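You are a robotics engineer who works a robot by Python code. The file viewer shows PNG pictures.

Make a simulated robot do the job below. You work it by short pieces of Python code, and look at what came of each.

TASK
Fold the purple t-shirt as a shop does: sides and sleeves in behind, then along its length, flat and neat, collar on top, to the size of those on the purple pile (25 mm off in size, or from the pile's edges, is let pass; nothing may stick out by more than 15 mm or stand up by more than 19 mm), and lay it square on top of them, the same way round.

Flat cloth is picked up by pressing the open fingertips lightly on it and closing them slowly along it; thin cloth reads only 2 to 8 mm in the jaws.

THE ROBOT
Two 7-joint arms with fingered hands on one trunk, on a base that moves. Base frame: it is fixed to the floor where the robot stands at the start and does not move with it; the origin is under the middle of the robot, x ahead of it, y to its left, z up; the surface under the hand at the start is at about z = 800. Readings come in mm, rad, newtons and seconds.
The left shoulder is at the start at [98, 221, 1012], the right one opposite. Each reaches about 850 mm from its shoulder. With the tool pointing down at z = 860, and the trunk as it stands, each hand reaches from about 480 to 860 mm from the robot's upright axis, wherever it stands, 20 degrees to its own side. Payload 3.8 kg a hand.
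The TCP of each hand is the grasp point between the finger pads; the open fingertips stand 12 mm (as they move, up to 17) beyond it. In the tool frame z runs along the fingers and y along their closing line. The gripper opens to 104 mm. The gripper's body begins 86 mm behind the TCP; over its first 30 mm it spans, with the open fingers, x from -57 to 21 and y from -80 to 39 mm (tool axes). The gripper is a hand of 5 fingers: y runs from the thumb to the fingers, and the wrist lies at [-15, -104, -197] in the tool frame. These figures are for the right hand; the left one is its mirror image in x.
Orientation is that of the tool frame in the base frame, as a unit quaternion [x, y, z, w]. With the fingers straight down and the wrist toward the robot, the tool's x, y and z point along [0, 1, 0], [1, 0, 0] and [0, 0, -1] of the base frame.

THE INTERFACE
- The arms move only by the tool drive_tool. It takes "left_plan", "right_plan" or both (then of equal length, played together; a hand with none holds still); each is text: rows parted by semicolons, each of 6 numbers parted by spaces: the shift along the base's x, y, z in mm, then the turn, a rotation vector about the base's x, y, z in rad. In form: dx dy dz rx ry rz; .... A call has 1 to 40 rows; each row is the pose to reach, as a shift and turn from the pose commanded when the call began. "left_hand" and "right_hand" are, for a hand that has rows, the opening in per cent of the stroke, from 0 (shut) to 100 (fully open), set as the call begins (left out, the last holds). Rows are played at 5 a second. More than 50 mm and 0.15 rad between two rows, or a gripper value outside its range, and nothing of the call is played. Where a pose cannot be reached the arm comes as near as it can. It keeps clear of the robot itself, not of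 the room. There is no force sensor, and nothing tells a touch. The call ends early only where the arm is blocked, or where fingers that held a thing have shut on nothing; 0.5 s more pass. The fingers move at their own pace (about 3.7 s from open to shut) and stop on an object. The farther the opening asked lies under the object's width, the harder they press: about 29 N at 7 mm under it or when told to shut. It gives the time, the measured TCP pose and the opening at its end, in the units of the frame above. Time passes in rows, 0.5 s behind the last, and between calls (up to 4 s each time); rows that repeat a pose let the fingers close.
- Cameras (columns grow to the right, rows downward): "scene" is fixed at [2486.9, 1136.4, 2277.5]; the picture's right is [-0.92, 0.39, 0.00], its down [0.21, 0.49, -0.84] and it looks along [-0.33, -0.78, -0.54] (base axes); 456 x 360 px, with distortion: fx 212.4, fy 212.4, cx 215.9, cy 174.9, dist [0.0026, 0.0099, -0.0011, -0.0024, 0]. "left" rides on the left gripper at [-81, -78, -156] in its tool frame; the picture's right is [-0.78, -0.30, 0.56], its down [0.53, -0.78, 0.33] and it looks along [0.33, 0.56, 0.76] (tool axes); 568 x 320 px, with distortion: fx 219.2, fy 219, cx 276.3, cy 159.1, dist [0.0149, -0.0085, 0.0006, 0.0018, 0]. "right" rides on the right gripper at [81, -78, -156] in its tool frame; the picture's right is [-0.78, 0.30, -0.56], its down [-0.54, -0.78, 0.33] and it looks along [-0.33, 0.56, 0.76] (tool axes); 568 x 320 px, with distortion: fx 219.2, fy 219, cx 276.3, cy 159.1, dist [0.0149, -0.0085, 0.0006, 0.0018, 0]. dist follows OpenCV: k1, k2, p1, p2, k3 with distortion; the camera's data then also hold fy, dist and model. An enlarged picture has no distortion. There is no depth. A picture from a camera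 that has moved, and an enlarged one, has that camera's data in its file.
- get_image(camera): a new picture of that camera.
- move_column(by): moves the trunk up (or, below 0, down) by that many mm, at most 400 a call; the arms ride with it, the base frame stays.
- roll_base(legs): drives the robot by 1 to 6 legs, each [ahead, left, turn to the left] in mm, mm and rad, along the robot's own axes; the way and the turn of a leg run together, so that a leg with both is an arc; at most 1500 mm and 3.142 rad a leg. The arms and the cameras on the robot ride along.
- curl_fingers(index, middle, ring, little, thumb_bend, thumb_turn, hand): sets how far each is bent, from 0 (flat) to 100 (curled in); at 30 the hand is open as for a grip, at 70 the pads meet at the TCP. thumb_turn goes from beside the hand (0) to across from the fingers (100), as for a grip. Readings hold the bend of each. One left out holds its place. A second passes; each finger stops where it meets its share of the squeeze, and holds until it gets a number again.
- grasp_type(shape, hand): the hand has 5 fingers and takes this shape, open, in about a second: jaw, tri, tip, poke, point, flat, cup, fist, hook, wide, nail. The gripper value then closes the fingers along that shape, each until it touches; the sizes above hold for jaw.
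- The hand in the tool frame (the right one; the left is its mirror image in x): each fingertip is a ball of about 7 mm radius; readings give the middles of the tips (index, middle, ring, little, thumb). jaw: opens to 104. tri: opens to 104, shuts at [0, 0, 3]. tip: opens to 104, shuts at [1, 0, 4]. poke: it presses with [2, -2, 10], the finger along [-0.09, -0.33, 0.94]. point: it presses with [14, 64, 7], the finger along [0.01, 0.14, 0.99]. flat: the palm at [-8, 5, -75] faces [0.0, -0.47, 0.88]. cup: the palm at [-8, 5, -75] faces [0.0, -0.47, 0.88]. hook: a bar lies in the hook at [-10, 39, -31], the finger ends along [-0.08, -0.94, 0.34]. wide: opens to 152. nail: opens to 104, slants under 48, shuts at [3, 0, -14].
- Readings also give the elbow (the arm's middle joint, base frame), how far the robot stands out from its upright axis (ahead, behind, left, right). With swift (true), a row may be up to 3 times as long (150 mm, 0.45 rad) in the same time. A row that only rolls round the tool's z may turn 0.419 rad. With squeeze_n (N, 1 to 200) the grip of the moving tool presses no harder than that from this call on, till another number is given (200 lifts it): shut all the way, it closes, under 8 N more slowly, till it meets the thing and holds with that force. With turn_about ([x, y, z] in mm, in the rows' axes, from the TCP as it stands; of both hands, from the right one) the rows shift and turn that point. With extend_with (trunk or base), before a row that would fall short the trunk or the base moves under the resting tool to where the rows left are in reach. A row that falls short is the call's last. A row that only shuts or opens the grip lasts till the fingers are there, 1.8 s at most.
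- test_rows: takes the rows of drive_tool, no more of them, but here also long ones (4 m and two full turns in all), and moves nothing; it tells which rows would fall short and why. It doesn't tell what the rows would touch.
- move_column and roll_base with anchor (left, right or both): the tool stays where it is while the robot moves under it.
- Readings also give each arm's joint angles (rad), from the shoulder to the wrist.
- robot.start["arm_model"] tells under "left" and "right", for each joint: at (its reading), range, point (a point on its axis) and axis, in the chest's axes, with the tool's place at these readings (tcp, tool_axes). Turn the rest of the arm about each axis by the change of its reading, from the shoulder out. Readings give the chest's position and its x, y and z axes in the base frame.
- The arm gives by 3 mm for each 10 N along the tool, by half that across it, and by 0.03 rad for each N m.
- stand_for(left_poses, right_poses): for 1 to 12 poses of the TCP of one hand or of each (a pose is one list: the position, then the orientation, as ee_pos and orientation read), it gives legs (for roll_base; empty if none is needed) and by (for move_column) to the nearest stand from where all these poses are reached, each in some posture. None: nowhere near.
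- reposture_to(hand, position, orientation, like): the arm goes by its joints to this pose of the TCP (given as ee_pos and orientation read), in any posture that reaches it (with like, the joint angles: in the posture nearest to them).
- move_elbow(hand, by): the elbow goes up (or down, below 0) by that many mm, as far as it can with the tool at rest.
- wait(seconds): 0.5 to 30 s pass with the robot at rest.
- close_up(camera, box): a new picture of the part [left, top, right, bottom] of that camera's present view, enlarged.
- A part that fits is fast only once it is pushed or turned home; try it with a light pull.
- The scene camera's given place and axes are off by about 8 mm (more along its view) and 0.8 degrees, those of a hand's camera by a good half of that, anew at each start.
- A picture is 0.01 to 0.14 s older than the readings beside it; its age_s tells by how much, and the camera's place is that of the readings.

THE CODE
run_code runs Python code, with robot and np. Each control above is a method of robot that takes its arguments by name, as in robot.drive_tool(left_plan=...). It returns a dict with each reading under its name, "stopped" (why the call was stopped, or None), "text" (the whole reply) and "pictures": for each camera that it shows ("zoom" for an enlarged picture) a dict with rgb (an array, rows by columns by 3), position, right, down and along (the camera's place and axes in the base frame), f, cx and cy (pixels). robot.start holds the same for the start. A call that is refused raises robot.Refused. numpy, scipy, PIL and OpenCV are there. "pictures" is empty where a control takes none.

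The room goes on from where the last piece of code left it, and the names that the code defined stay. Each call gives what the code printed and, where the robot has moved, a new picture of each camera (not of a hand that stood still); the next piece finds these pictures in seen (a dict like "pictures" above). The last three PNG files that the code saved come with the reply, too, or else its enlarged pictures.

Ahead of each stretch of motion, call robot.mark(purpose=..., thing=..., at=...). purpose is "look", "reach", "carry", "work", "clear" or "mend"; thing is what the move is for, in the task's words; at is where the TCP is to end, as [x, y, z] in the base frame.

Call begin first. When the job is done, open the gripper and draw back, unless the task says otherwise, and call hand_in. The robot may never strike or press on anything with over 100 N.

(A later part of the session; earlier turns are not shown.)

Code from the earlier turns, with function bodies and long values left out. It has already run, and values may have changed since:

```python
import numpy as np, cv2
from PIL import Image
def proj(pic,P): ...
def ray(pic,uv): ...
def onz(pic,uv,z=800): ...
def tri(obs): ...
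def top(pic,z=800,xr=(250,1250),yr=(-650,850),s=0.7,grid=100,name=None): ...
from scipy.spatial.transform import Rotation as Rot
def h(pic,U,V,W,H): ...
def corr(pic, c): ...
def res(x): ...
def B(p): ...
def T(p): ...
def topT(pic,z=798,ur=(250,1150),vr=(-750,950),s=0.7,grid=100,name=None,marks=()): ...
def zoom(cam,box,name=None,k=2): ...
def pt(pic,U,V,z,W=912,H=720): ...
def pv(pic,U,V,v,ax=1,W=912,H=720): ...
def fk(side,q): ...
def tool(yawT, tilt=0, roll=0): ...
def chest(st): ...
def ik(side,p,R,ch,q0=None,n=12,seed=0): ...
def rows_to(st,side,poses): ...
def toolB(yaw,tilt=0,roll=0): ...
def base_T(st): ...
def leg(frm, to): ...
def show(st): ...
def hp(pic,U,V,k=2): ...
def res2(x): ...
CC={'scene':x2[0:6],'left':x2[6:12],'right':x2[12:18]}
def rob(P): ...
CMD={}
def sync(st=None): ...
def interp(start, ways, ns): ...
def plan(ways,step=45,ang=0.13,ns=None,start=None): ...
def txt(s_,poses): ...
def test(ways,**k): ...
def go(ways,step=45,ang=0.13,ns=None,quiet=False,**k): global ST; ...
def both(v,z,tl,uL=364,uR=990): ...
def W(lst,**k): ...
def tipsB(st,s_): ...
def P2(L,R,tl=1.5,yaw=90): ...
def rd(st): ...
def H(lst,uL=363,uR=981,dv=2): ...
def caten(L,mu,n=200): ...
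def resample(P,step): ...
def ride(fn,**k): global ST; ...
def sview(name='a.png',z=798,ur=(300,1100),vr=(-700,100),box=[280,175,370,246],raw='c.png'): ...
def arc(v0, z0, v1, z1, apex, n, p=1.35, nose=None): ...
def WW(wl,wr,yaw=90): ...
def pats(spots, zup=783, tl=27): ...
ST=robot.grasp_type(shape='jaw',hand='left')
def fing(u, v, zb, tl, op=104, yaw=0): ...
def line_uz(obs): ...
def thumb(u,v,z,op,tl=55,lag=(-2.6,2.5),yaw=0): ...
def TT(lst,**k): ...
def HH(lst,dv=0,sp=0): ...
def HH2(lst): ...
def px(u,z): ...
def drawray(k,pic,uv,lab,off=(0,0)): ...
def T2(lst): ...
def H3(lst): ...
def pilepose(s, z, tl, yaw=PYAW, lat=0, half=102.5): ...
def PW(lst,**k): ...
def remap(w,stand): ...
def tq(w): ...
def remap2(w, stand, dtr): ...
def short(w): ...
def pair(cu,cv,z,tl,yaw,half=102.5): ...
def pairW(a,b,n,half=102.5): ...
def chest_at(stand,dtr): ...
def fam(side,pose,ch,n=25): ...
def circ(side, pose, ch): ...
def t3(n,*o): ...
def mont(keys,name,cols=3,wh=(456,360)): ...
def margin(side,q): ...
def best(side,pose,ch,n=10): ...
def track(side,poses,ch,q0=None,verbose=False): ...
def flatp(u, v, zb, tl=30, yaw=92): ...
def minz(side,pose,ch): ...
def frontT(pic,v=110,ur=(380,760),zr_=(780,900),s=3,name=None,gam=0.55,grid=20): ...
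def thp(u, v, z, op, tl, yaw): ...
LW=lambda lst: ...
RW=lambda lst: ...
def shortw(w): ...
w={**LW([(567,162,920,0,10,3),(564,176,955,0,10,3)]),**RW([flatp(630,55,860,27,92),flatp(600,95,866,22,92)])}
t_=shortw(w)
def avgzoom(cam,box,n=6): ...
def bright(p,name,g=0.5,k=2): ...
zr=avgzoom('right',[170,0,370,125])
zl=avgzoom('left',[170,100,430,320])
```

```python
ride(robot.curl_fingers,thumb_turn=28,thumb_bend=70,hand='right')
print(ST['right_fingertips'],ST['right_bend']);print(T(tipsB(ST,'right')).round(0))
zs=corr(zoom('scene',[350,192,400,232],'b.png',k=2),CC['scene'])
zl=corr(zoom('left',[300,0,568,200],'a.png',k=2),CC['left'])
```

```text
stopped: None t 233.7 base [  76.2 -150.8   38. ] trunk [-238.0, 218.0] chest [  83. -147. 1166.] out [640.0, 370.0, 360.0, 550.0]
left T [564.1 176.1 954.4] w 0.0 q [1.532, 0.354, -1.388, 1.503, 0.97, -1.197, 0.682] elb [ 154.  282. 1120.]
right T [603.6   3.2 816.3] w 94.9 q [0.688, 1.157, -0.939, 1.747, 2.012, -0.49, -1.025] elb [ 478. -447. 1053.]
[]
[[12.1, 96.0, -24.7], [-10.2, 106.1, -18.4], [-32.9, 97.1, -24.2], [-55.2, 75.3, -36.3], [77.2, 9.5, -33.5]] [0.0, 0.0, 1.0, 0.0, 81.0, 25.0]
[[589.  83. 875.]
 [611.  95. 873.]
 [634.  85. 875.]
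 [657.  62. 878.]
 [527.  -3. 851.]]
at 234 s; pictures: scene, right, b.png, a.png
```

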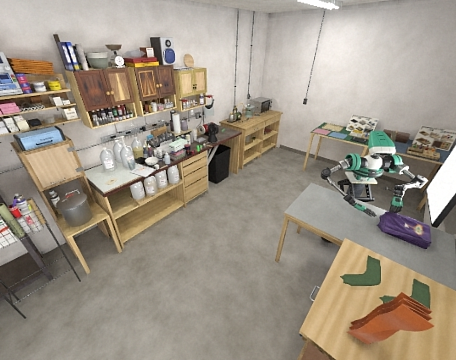

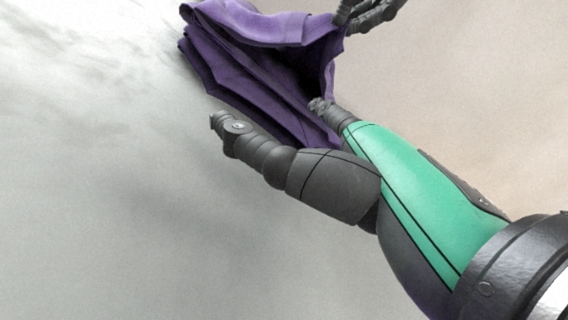

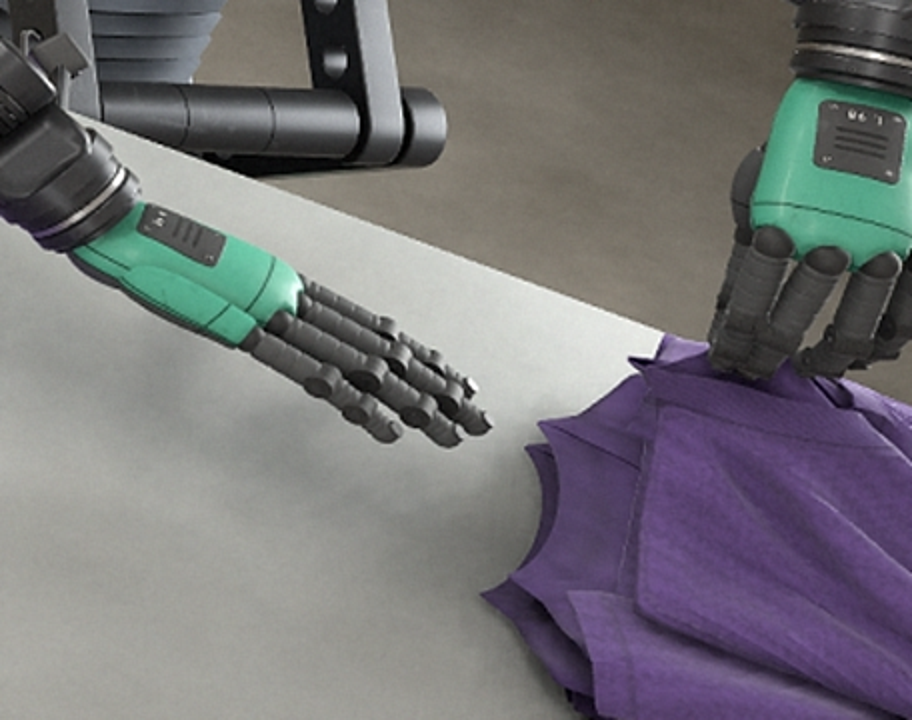

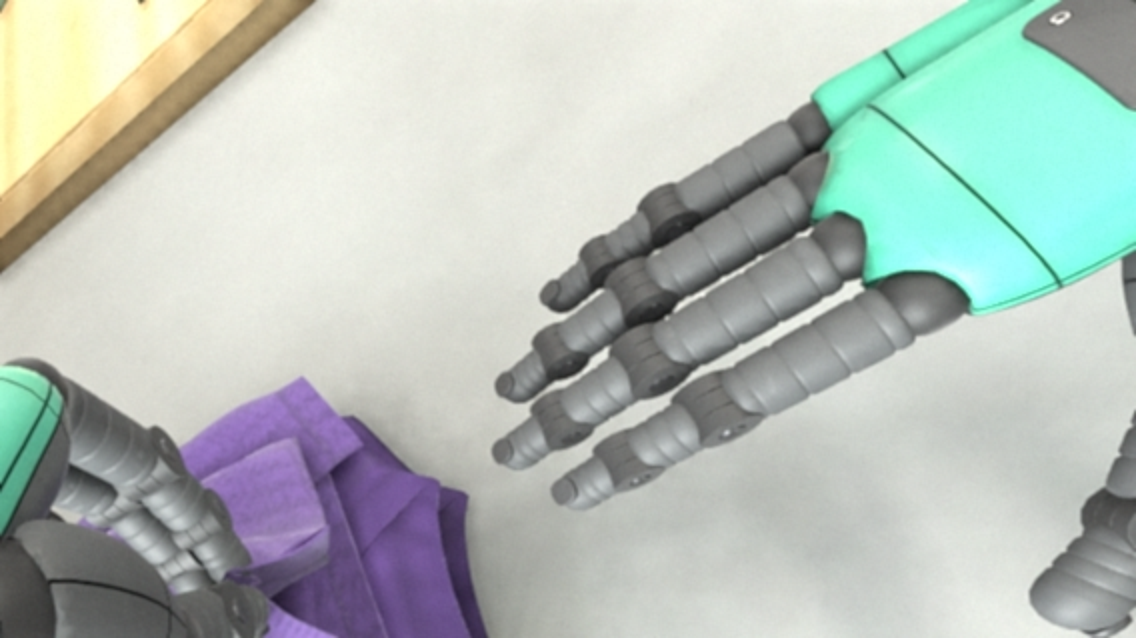

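```python
def digit(side,i,u,v,zb,tl,yaw,roll=0):
    # TCP pose that puts the bottom of fingertip i (0 index .. 4 thumb) at (u,v,zb)
    R=tool(yaw,tl,roll); d=T(R@np.array(ST[side+'_fingertips'][i])); return (u-d[0],v-d[1],zb+7-d[2],tl,yaw,roll)
w={**LW([(574,186,978,0,10,3)]),**RW([digit('right',4,480,75,857,21,92)])}
t_=shortw(w);print(t_)
if t_=='ok':
    go(w,step=20,quiet=True);show(ST);rd(ST);print(T(tipsB(ST,'right')).round(0))
    zs=corr(zoom('scene',[366,192,430,243],'b.png',k=2),CC['scene'])
    zr=avgzoom('right',[150,0,400,170]);bright(zr,'a.png');frontT(zr,v=190,name='c.png',zr_=(780,990),gam=0.45);print(T(zr['position']))
```

```text
ok
stopped: None t 235.3 base [  76.2 -150.8   38. ] trunk [-238.0, 218.0] chest [  83. -147. 1166.] out [660.0, 370.0, 360.0, 530.0]
left T [574.2 187.1 978.5] w 0.0 q [1.566, 0.33, -1.354, 1.435, 1.014, -1.216, 0.621] elb [ 162.  279. 1131.]
right T [556.7  81.2 830.1] w 101.0 q [0.878, 1.002, -1.114, 1.81, 1.51, -0.449, -0.478] elb [ 496. -400. 1039.]
left [574.2 187.1 978.5] lag [0.2 1.1 0.5] w 0.0 rot [-0.001 -0.     0.002] tipz [968.4 964.9 972.9 985.4 968.3] [67.0, 67.0, 71.0, 71.0, 70.0, 100.0]
right [556.7  81.2 830.1] lag [-0.3  0.4  0.8] w 101.0 rot [ 0.    -0.004  0.001] tipz [880.5 878.4 880.7 884.2 851.1] [0.0, 0.0, 1.0, 0.0, 75.0, 27.0]
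[[542. 161. 888.]
 [563. 174. 885.]
 [586. 164. 888.]
 [610. 140. 891.]
 [479.  69. 858.]]
[475.0793 -49.8447 943.0777]
at 236 s; pictures: scene, right, left, b.png, a.png, c.png
```

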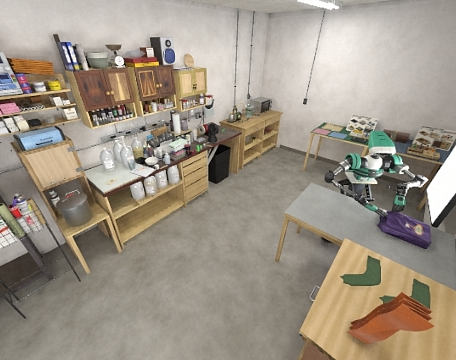

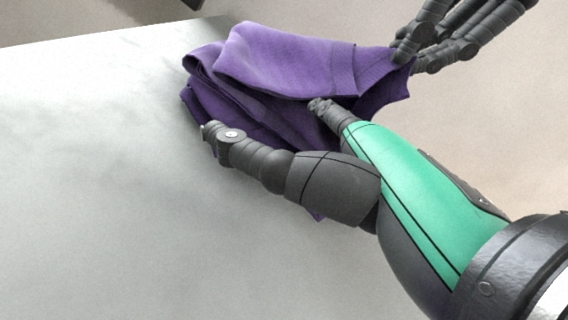

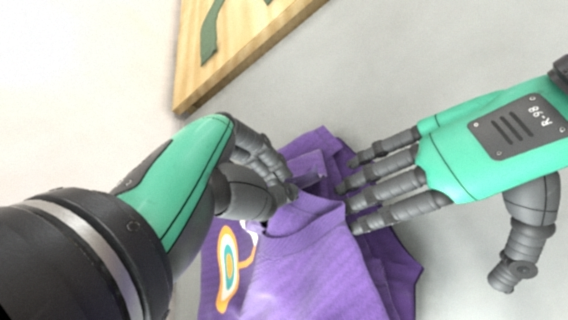

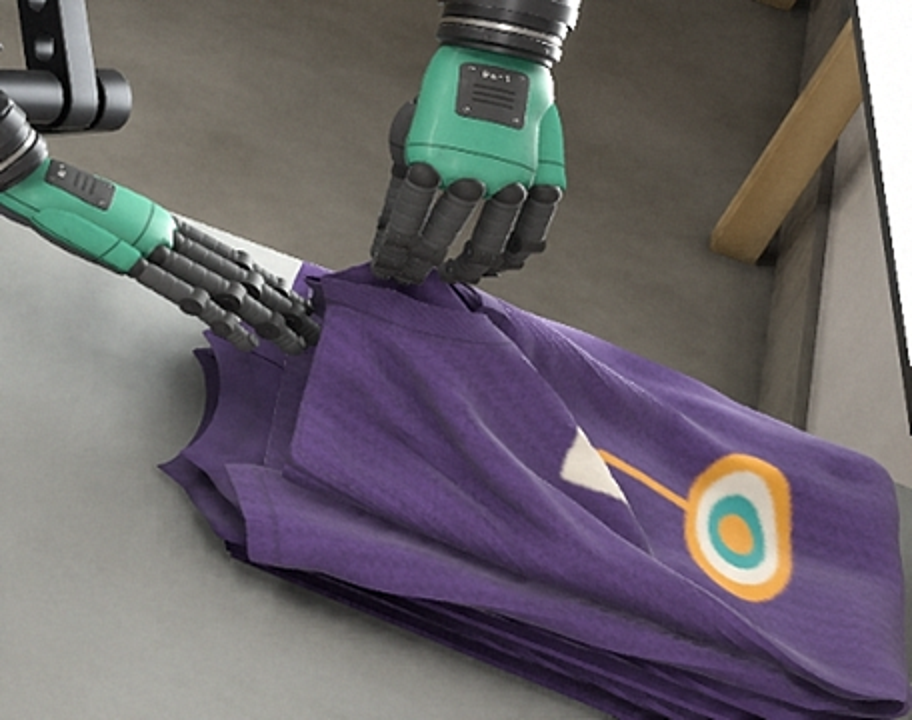

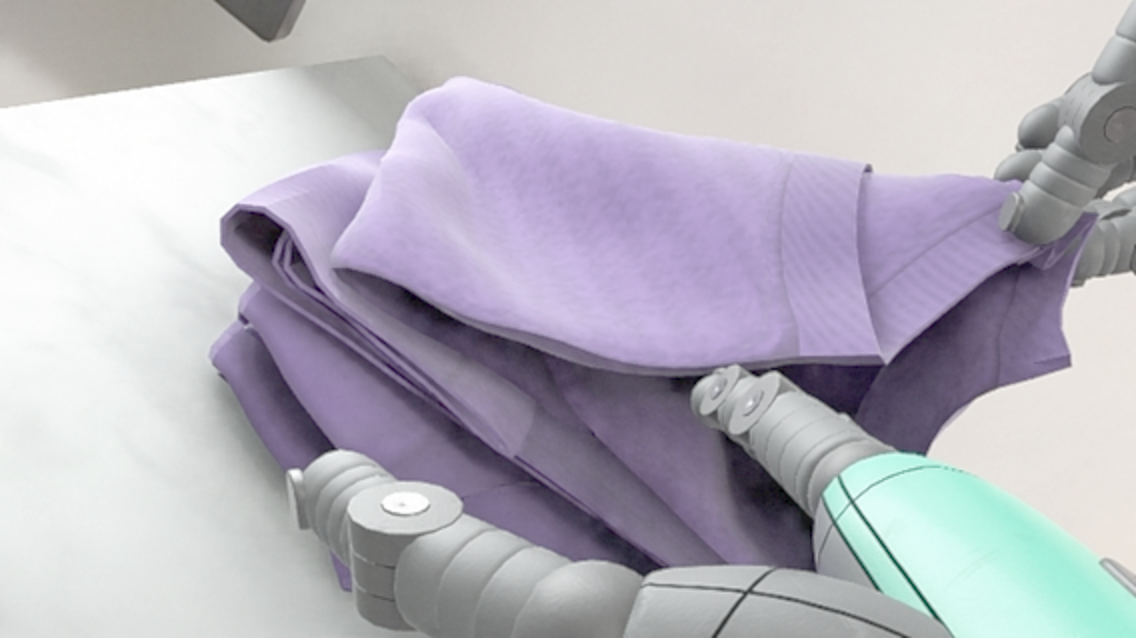

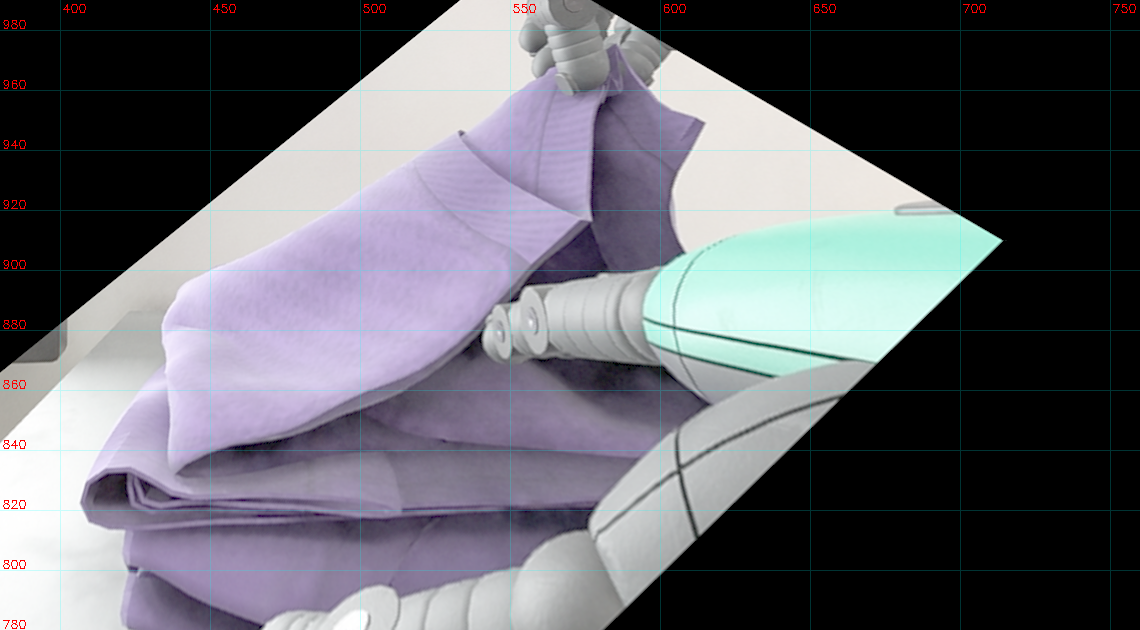

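```python
w={**LW([(578,189,984,0,10,3),(580,191,987,0,10,3)]),**RW([digit('right',4,492,140,853,23,92),digit('right',4,490,214,852,23,92)])}
t_=shortw(w);print(t_)
if t_=='ok':
    go(w,step=18,quiet=True);show(ST);rd(ST);print(T(tipsB(ST,'right')).round(0))
    zs=corr(zoom('scene',[366,192,430,243],'b.png',k=2),CC['scene'])
    zr=avgzoom('right',[110,20,380,200]);bright(zr,'a.png');print(T(zr['position']),proj(zr,tipsB(ST,'right')[4])*2)
    zl=avgzoom('left',[170,100,500,320]);bright(zl,'c.png',0.8)
```

```text
ok
stopped: None t 238.3 base [  76.2 -150.8   38. ] trunk [-238.0, 218.0] chest [  83. -148. 1167.] out [710.0, 370.0, 360.0, 420.0]
left T [580.1 191.3 987.3] w 0.0 q [1.578, 0.312, -1.344, 1.393, 1.03, -1.22, 0.593] elb [ 166.  276. 1135.]
right T [566.8 226.4 831.8] w 101.0 q [1.052, 0.527, -1.155, 1.34, 1.442, -0.501, -0.485] elb [ 499. -260. 1012.]
left [580.1 191.3 987.3] lag [0.1 0.3 0.3] w 0.0 rot [ 0.002 -0.     0.001] tipz [977.2 973.7 981.8 994.3 977.1] [67.0, 67.0, 71.0, 71.0, 70.0, 100.0]
right [566.8 226.4 831.8] lag [-0.7 -0.4  0.8] w 101.0 rot [-0.002 -0.001 -0.001] tipz [884.8 883.  884.9 887.6 852.7] [0.0, 0.0, 1.0, 0.0, 75.0, 27.0]
[[552. 305. 892.]
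 [574. 317. 890.]
 [597. 308. 892.]
 [620. 284. 895.]
 [489. 214. 860.]]
[485.5785  92.652  940.0336] [477.679  394.1561]
at 239 s; pictures: scene, right, left, b.png, a.png, c.png
```

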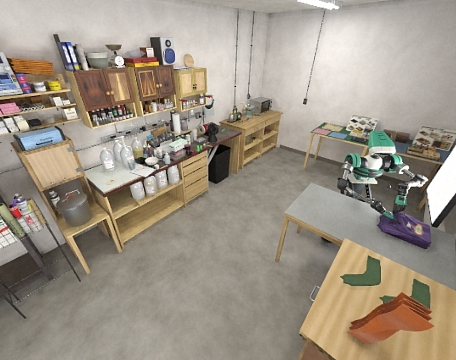

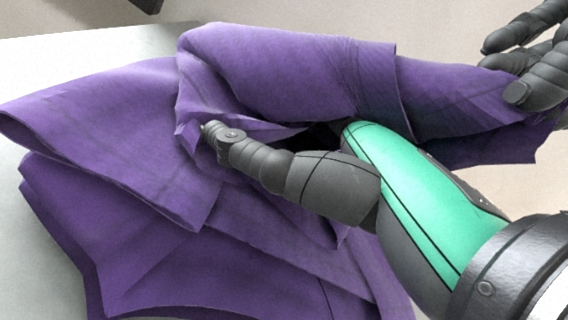

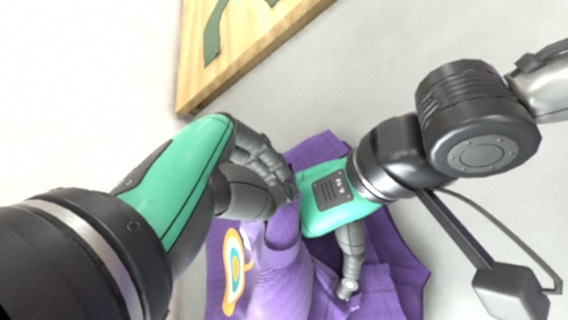

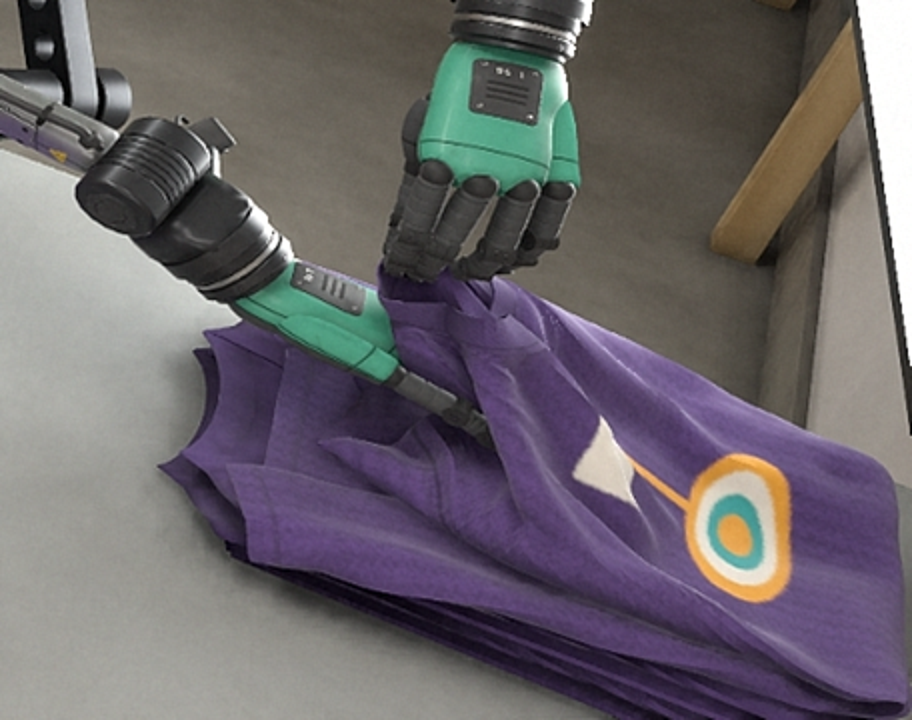

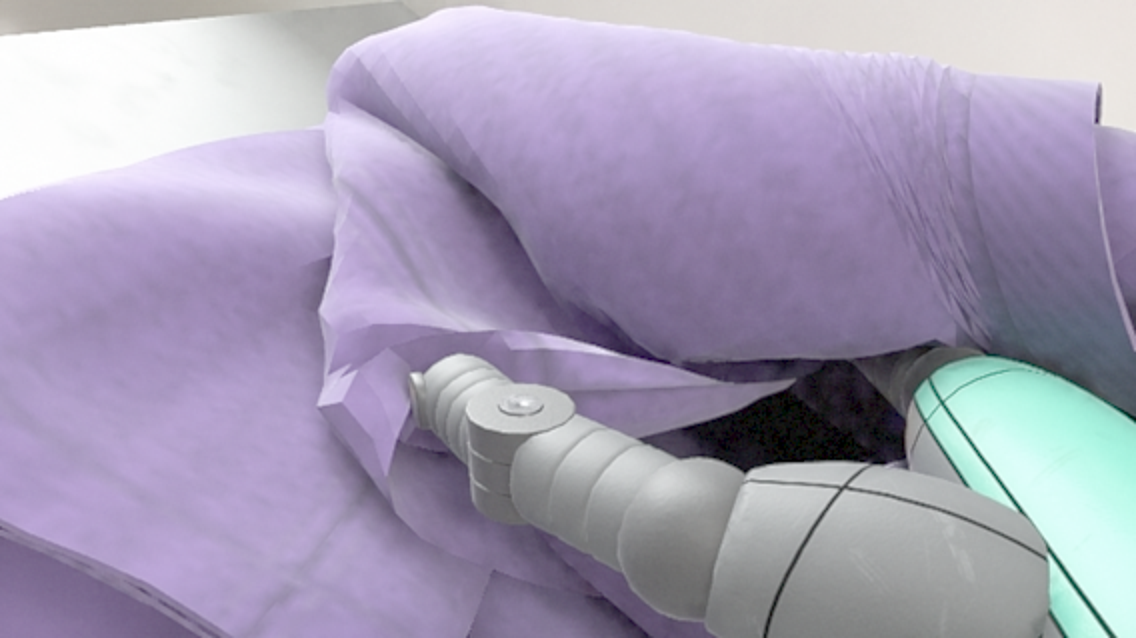

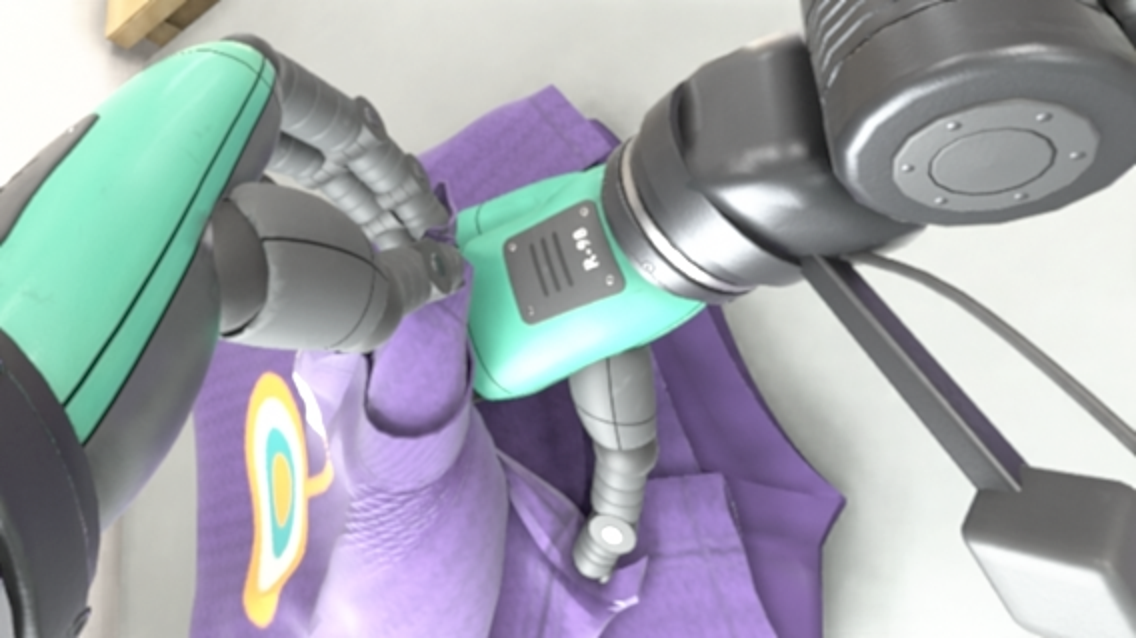

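```python
print([T(onz(zr,hp(0,*uv),841)).round(0) for uv in [(390,480),(420,540),(490,570),(600,598),(320,405)]])
Pr=list(digit('right',4,491,217,846,23,92))
go(RW([Pr]),ns=[2],quiet=True);rd(ST)
for i in range(4):
    lag=T(np.array(ST['right_ee_pos'])-CMD['right'][0])[2]; tz=tipsB(ST,'right')[4,2]-7
    exp=846-2*i+0.8
    print('tip bottom',round(tz,1),'free would be',exp)
    if tz-exp>1.0: break
    Pr[2]-=2; go(RW([Pr]),ns=[1],quiet=True);rd(ST)
zr=avgzoom('right',[110,20,380,200]);bright(zr,'a.png')
```

```text
[array([486., 203., 841.]), array([495., 194., 841.]), array([509., 197., 841.]), array([531., 207., 841.]), array([468., 210., 841.])]
left [580.1 191.5 987.1] lag [0.1 0.5 0.1] w 0.0 rot [-0.001 -0.     0.002] tipz [977.  973.5 981.5 994.  976.9] [67.0, 67.0, 71.0, 71.0, 70.0, 100.0]
right [568.3 230.1 826.1] lag [-0.2  0.3  1.1] w 101.0 rot [-0.002 -0.001 -0.001] tipz [879.1 877.3 879.2 881.9 847. ] [0.0, 0.0, 1.0, 0.0, 75.0, 27.0]
tip bottom 847.0 free would be 846.8
left [580.1 191.5 987.1] lag [0.1 0.5 0.1] w 0.0 rot [-0.001 -0.     0.002] tipz [977.  973.5 981.5 994.  976.9] [67.0, 67.0, 71.0, 71.0, 70.0, 100.0]
right [568.3 230.2 823.7] lag [-0.2  0.4  0.7] w 101.0 rot [-0.002 -0.001 -0.001] tipz [876.7 874.9 876.8 879.5 844.6] [0.0, 0.0, 1.0, 0.0, 75.0, 27.0]
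tip bottom 844.6 free would be 844.8
left [580.1 191.5 987.1] lag [0.1 0.5 0.1] w 0.0 rot [-0.001 -0.     0.002] tipz [977.  973.5 981.5 994.  976.9] [67.0, 67.0, 71.0, 71.0, 70.0, 100.0]
right [567.8 229.5 821.5] lag [-0.7 -0.4  0.5] w 101.0 rot [-0.002 -0.001 -0.001] tipz [874.5 872.7 874.6 877.3 842.4] [0.0, 0.0, 1.0, 0.0, 75.0, 27.0]
tip bottom 842.4 free would be 842.8
left [580.1 191.5 987.1] lag [0.1 0.5 0.1] w 0.0 rot [-0.001 -0.     0.002] tipz [977.  973.5 981.5 994.  976.9] [67.0, 67.0, 71.0, 71.0, 70.0, 100.0]
right [568.2 229.6 819.6] lag [-0.3 -0.2  0.6] w 100.9 rot [-0.002 -0.001 -0.001] tipz [872.6 870.8 872.7 875.4 840.9] [0.0, 0.0, 1.0, 0.0, 75.0, 27.0]
tip bottom 840.9 free would be 840.8
left [580.  191.4 987.1] lag [0.  0.4 0.1] w 0.0 rot [-0.001 -0.     0.002] tipz [977.  973.5 981.5 994.  976.9] [67.0, 67.0, 71.0, 71.0, 70.0, 100.0]
right [568.3 229.5 817.8] lag [-0.2 -0.3  0.8] w 100.8 rot [-0.002  0.001 -0.003] tipz [870.9 869.  870.8 873.5 840.4] [0.0, 0.0, 1.0, 0.0, 75.0, 26.0]
at 241 s; pictures: scene, right, a.png
```

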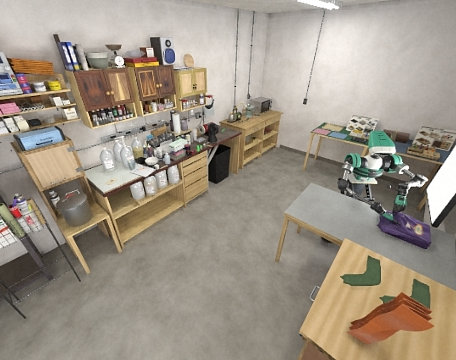

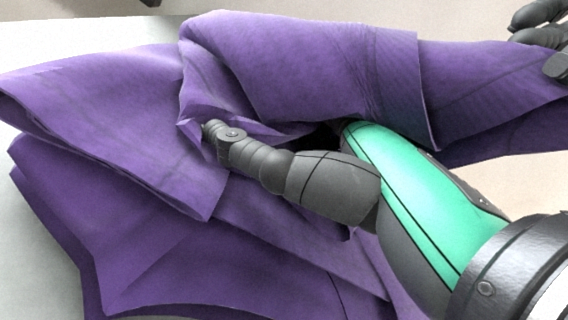

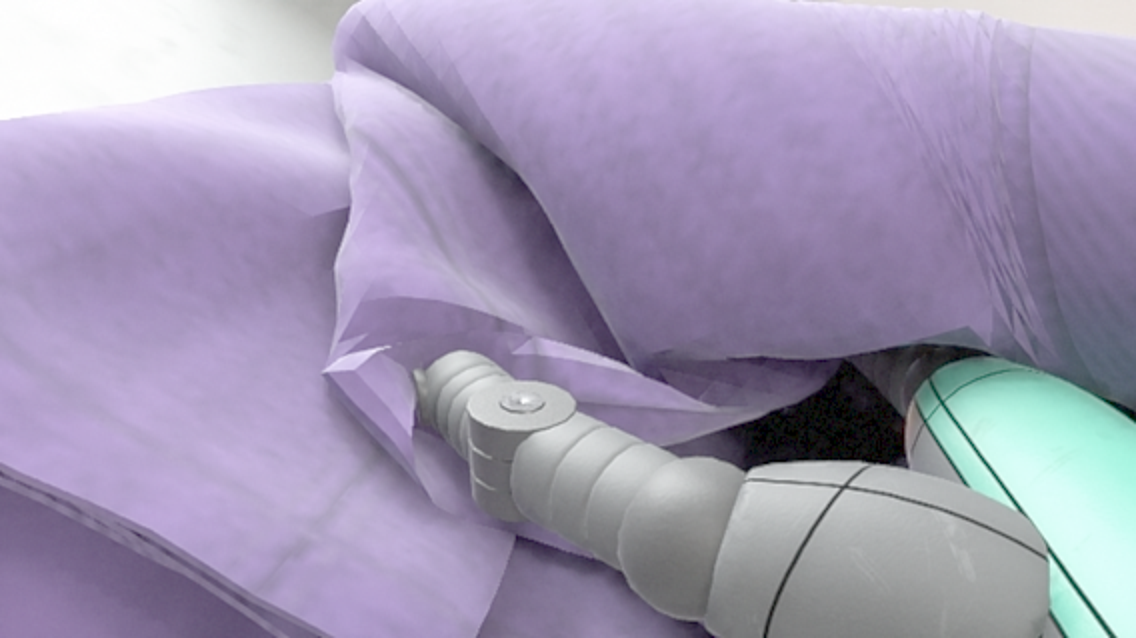

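```python
P0_=list(Pr)
w=RW([[Pr[0]+2,Pr[1],Pr[2]-2.5,*Pr[3:]],[Pr[0]+28,Pr[1]+1,Pr[2]-5,*Pr[3:]],[Pr[0]+52,Pr[1]+2,Pr[2]-6,*Pr[3:]]])
go(w,step=8,quiet=True);rd(ST);print(T(tipsB(ST,'right')).round(0))
zs=corr(zoom('scene',[366,192,430,243],'b.png',k=2),CC['scene'])
zr=avgzoom('right',[0,20,380,260]);bright(zr,'a.png',0.65)
zl=avgzoom('left',[170,100,500,320]);bright(zl,'c.png',0.8)
```

```text
left [579.9 191.6 987.6] lag [-0.1  0.6  0.6] w 0.0 rot [ 0.001 -0.002  0.002] tipz [977.1 974.  982.1 994.6 977.4] [67.0, 66.0, 71.0, 71.0, 70.0, 100.0]
right [619.5 231.9 812.2] lag [-1.   0.   1.2] w 101.8 rot [-0.004  0.001 -0.001] tipz [865.2 863.2 865.3 867.7 835.2] [0.0, 0.0, 0.0, 0.0, 74.0, 26.0]
[[605. 310. 872.]
 [627. 323. 870.]
 [649. 313. 872.]
 [673. 289. 875.]
 [539. 218. 842.]]
at 244 s; pictures: scene, right, b.png, a.png, c.png
```

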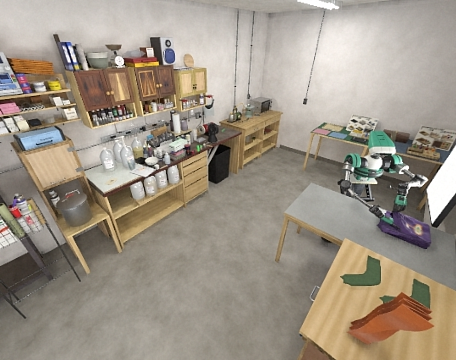

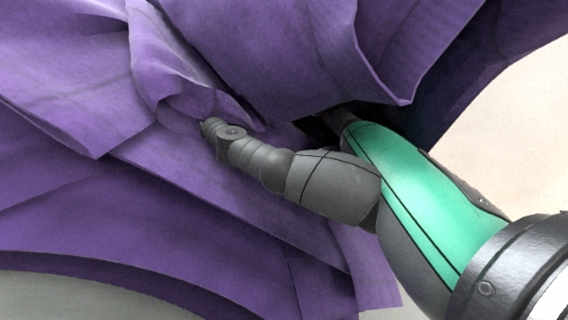

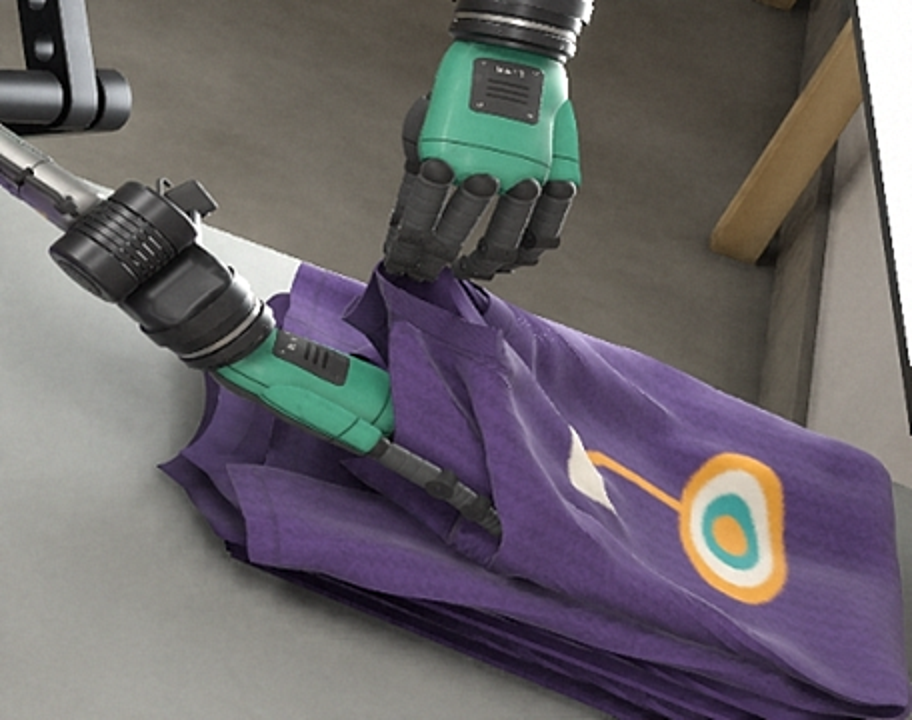

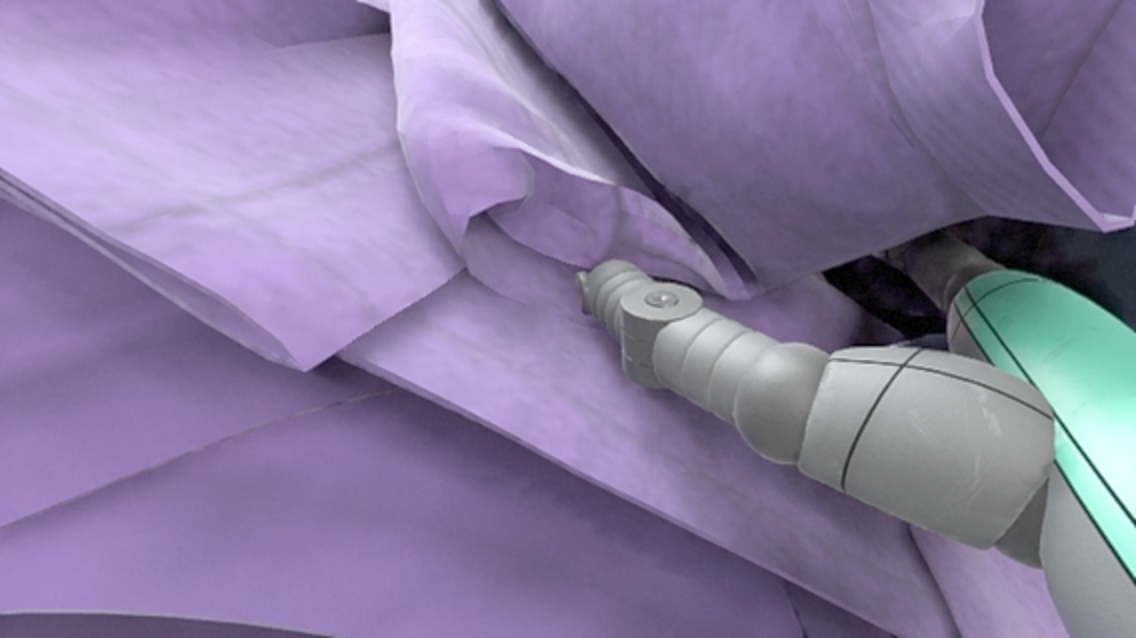

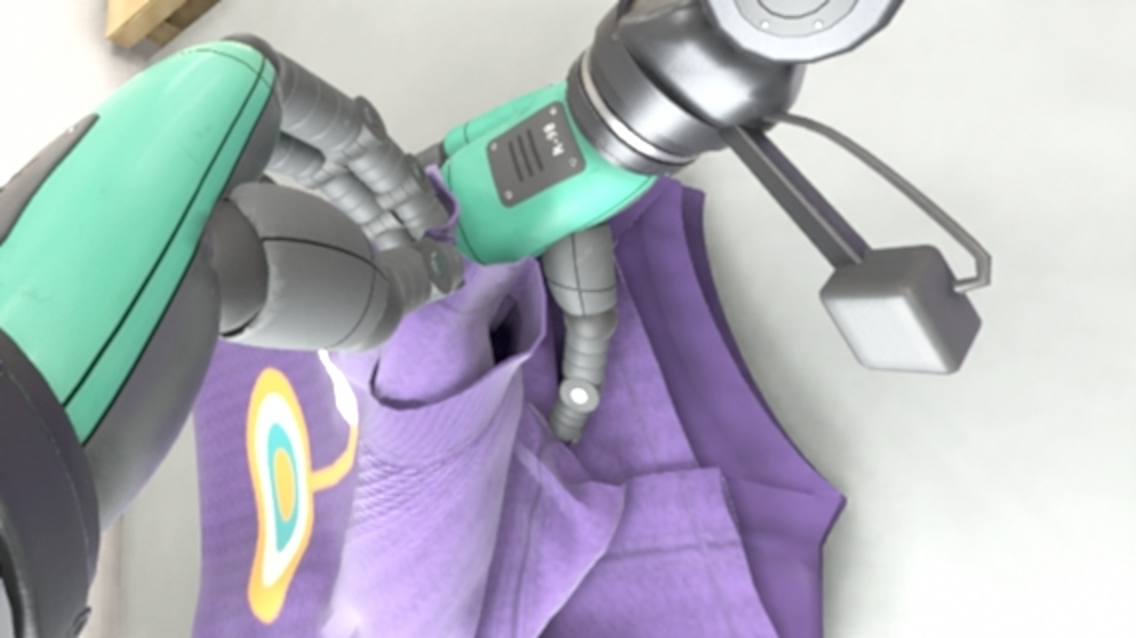

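```python
print([T(onz(zr,hp(0,*uv),840)).round(0) for uv in [(465,270),(490,292),(530,303),(468,215),(305,370),(400,130)]])
zs=avgzoom('scene',[378,208,412,235],4);bright(zs,'a.png',0.65)
topT(zs,z=846,ur=(520,760),vr=(130,400),s=3.5,grid=50,name='b.png',marks=T(tipsB(ST,'right')))
```

```text
[array([513., 195., 840.]), array([519., 193., 840.]), array([526., 197., 840.]), array([505., 210., 840.]), array([510., 158., 840.]), array([482., 222., 840.])]
at 244 s; pictures: a.png, b.png
```

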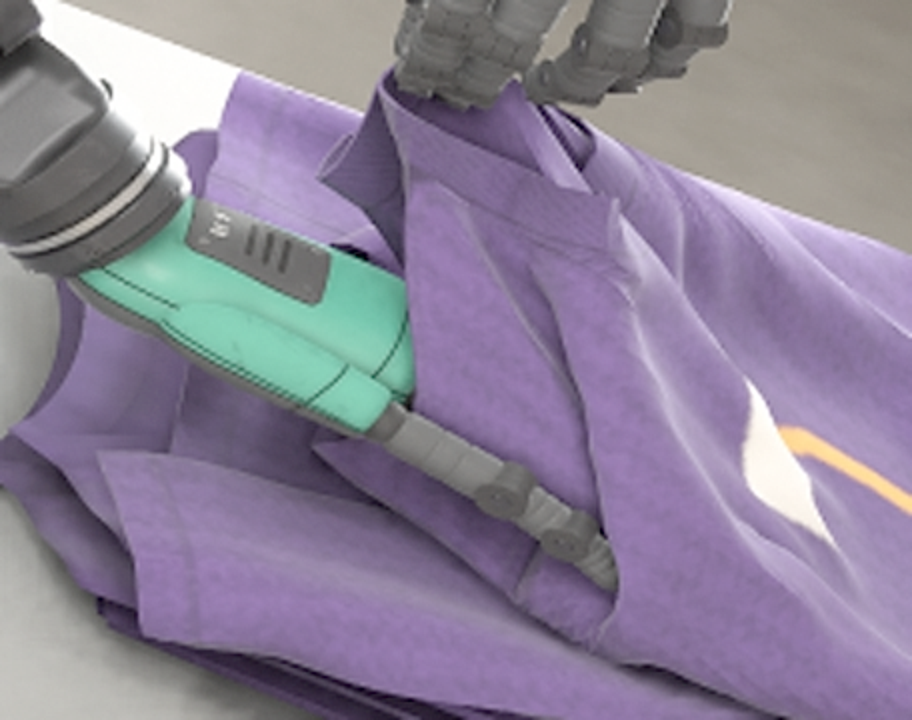

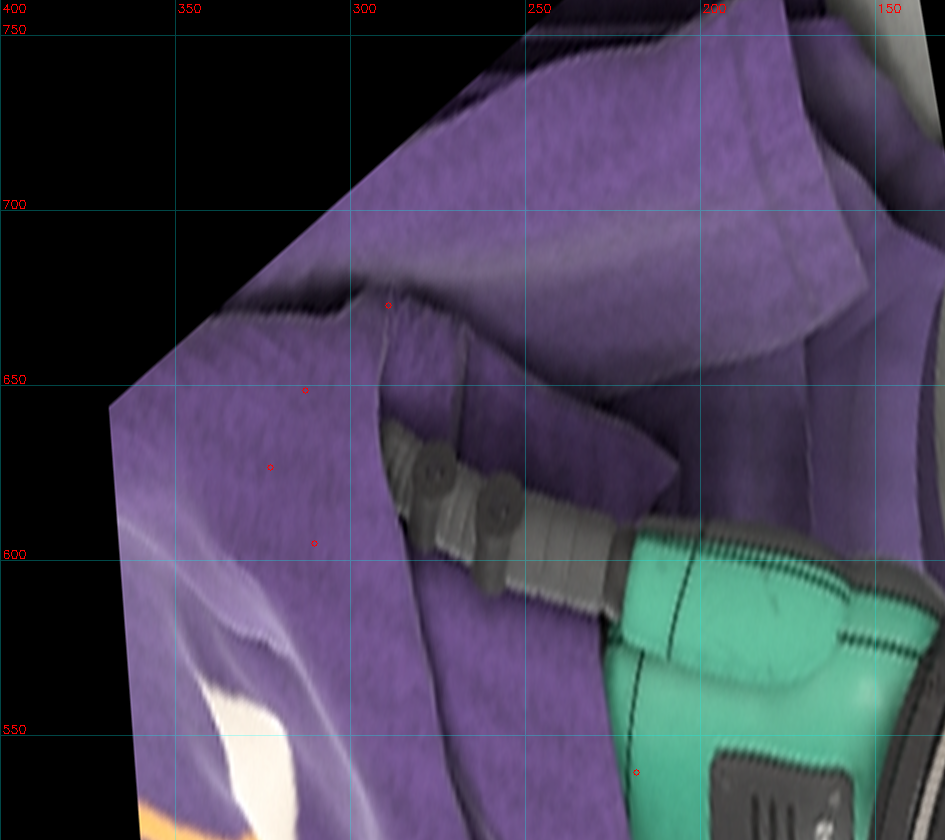

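```python
TH_=[77.2,9.5,-33.5]
ST['right_fingertips'][4]; print(ST['right_fingertips'][4])
def dg(tip,u,v,zb,tl,yaw,roll=0):
    R=tool(yaw,tl,roll); d=T(R@np.array(tip,float)); return (u-d[0],v-d[1],zb+7-d[2],tl,yaw,roll)
free=T(Rot.from_euler('z',0).as_matrix()@np.zeros(3))
# free thumb place in the tool frame, from the pose before it pressed
tipF=np.linalg.solve(np.array([T(c) for c in tool(92,23).T]).T, np.array([491,217,853.])-np.array(digit('right',4,491,217,846,23,92)[:3]))
tipF=np.linalg.solve(np.array([T(c) for c in tool(92,23).T]).T, np.array([489-566.8,214-226.4,859.7-831.8]));print(tipF)
w=RW([dg(tipF,537,217,846,25,94),dg(tipF,517,213,846,27,98),dg(tipF,517,213,831,27,98),dg(tipF,547,214,830.5,27,100)])
t_=shortw(w);print(t_)
if t_=='ok':
    go(w,step=[16,14,8,7],quiet=True);rd(ST);print(T(tipsB(ST,'right')).round(0))
    zs=corr(zoom('scene',[366,192,430,243],'b.png',k=2),CC['scene'])
    zr=avgzoom('right',[0,20,380,260]);bright(zr,'a.png',0.65)
    zl=avgzoom('left',[170,100,500,320]);bright(zl,'c.png',0.8)
```

```text
[80.6, 1.6, -31.8]
[ 78.1854   1.9934 -29.4633]
ok
left [579.8 191.5 987.7] lag [-0.2  0.5  0.7] w 0.0 rot [ 0.001 -0.002  0.002] tipz [977.2 974.1 982.2 994.7 977.5] [67.0, 66.0, 71.0, 71.0, 70.0, 100.0]
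right [620.7 239.7 811.9] lag [-1.3  0.7  1.6] w 101.5 rot [-0.002 -0.    -0.003] tipz [870.3 869.3 870.7 871.3 835.6] [0.0, 0.0, 0.0, 0.0, 75.0, 25.0]
[[596. 311. 877.]
 [616. 326. 876.]
 [639. 320. 878.]
 [666. 299. 878.]
 [545. 213. 843.]]
at 246 s; pictures: scene, right, b.png, a.png, c.png
```

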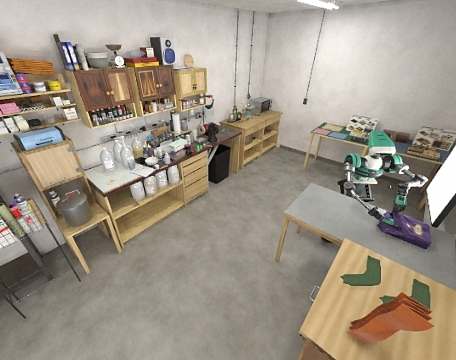

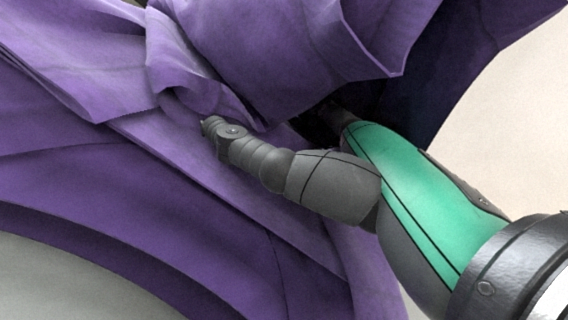

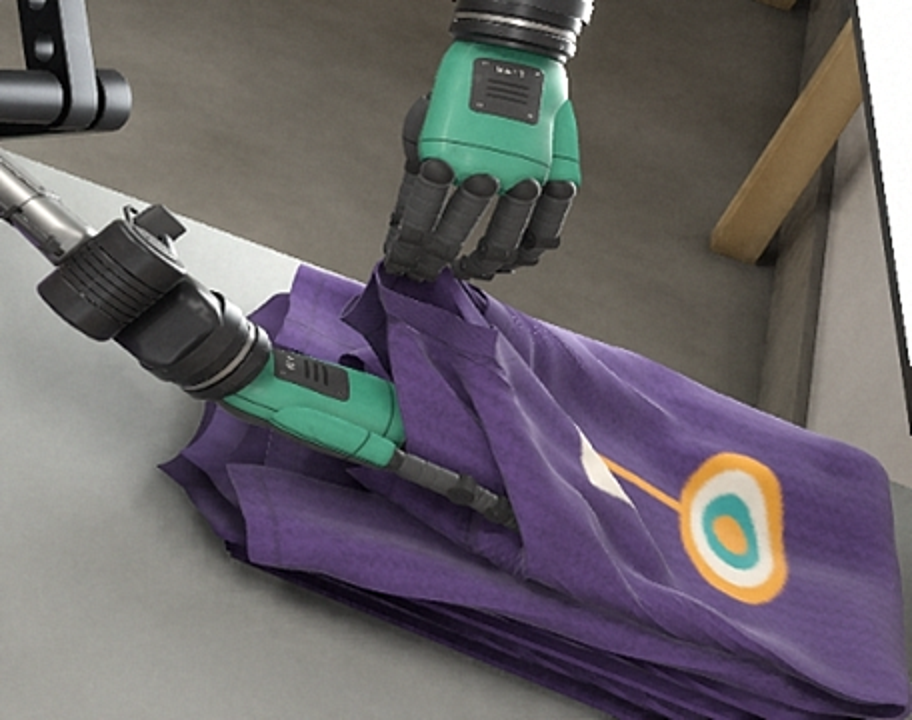

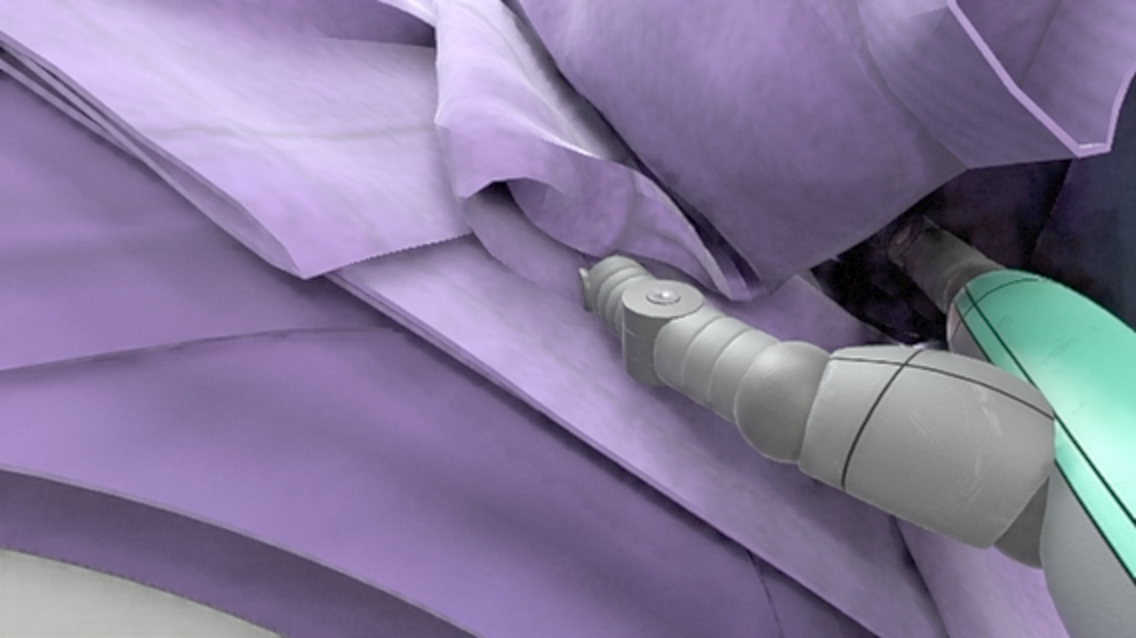

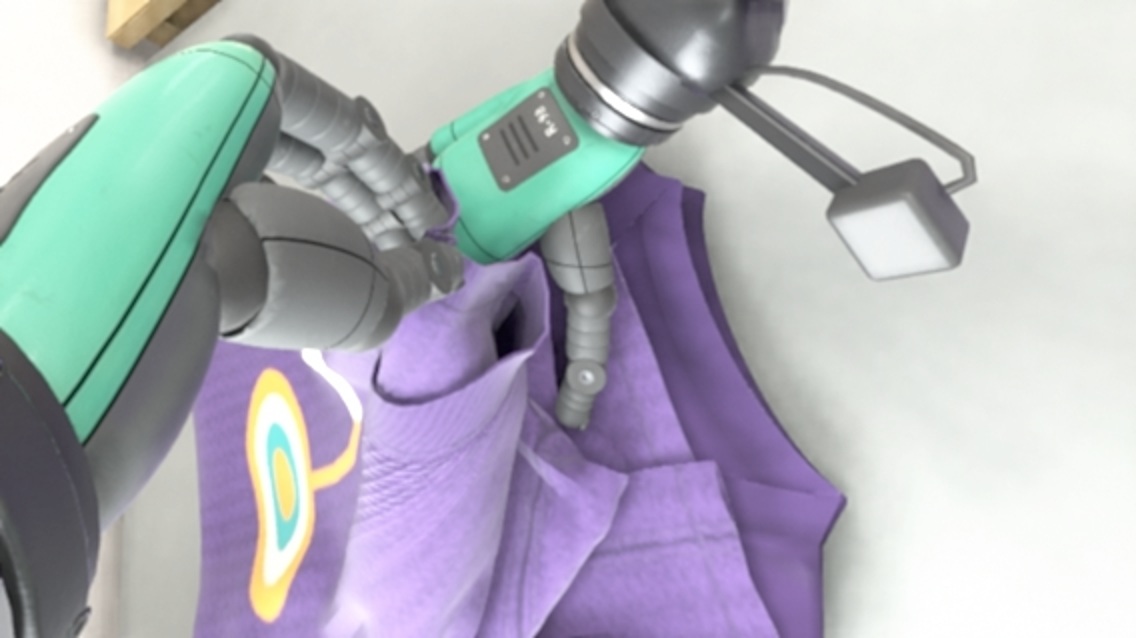

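```python
w={**LW([(580,191,987,0,10,3),(574,180,985,0,10,3),(570,172,975,0,10,3)]),**RW([dg(tipF,544,208,846,25,98),dg(tipF,520,120,846,22,96),dg(tipF,520,20,850,20,92)])}
t_=shortw(w);print(t_)
if t_=='ok':
    go(w,step=[16,18,25],quiet=True);rd(ST);print(T(tipsB(ST,'right')).round(0))
    zs=avgzoom('scene',[366,192,430,243],3);bright(zs,'b.png',0.75)
    zr=avgzoom('right',[150,0,400,170]);bright(zr,'a.png',0.55)
    zl=avgzoom('left',[170,100,500,320]);bright(zl,'c.png',0.8)
```

```text
ok
left [569.8 171.3 975.5] lag [-0.2 -0.7  0.5] w 0.0 rot [0.001 0.001 0.001] tipz [964.9 961.9 970.  982.5 965.3] [67.0, 67.0, 71.0, 71.0, 70.0, 100.0]
right [597.2  30.  829.3] lag [-0.6 -0.9  0.7] w 101.0 rot [-0.001 -0.005 -0.002] tipz [878.2 875.8 878.6 882.4 850.7] [0.0, 0.0, 0.0, 0.0, 75.0, 27.0]
[[582. 111. 885.]
 [604. 124. 883.]
 [626. 114. 886.]
 [650.  90. 889.]
 [520.  18. 858.]]
at 249 s; pictures: scene, right, left, b.png, a.png, c.png
```

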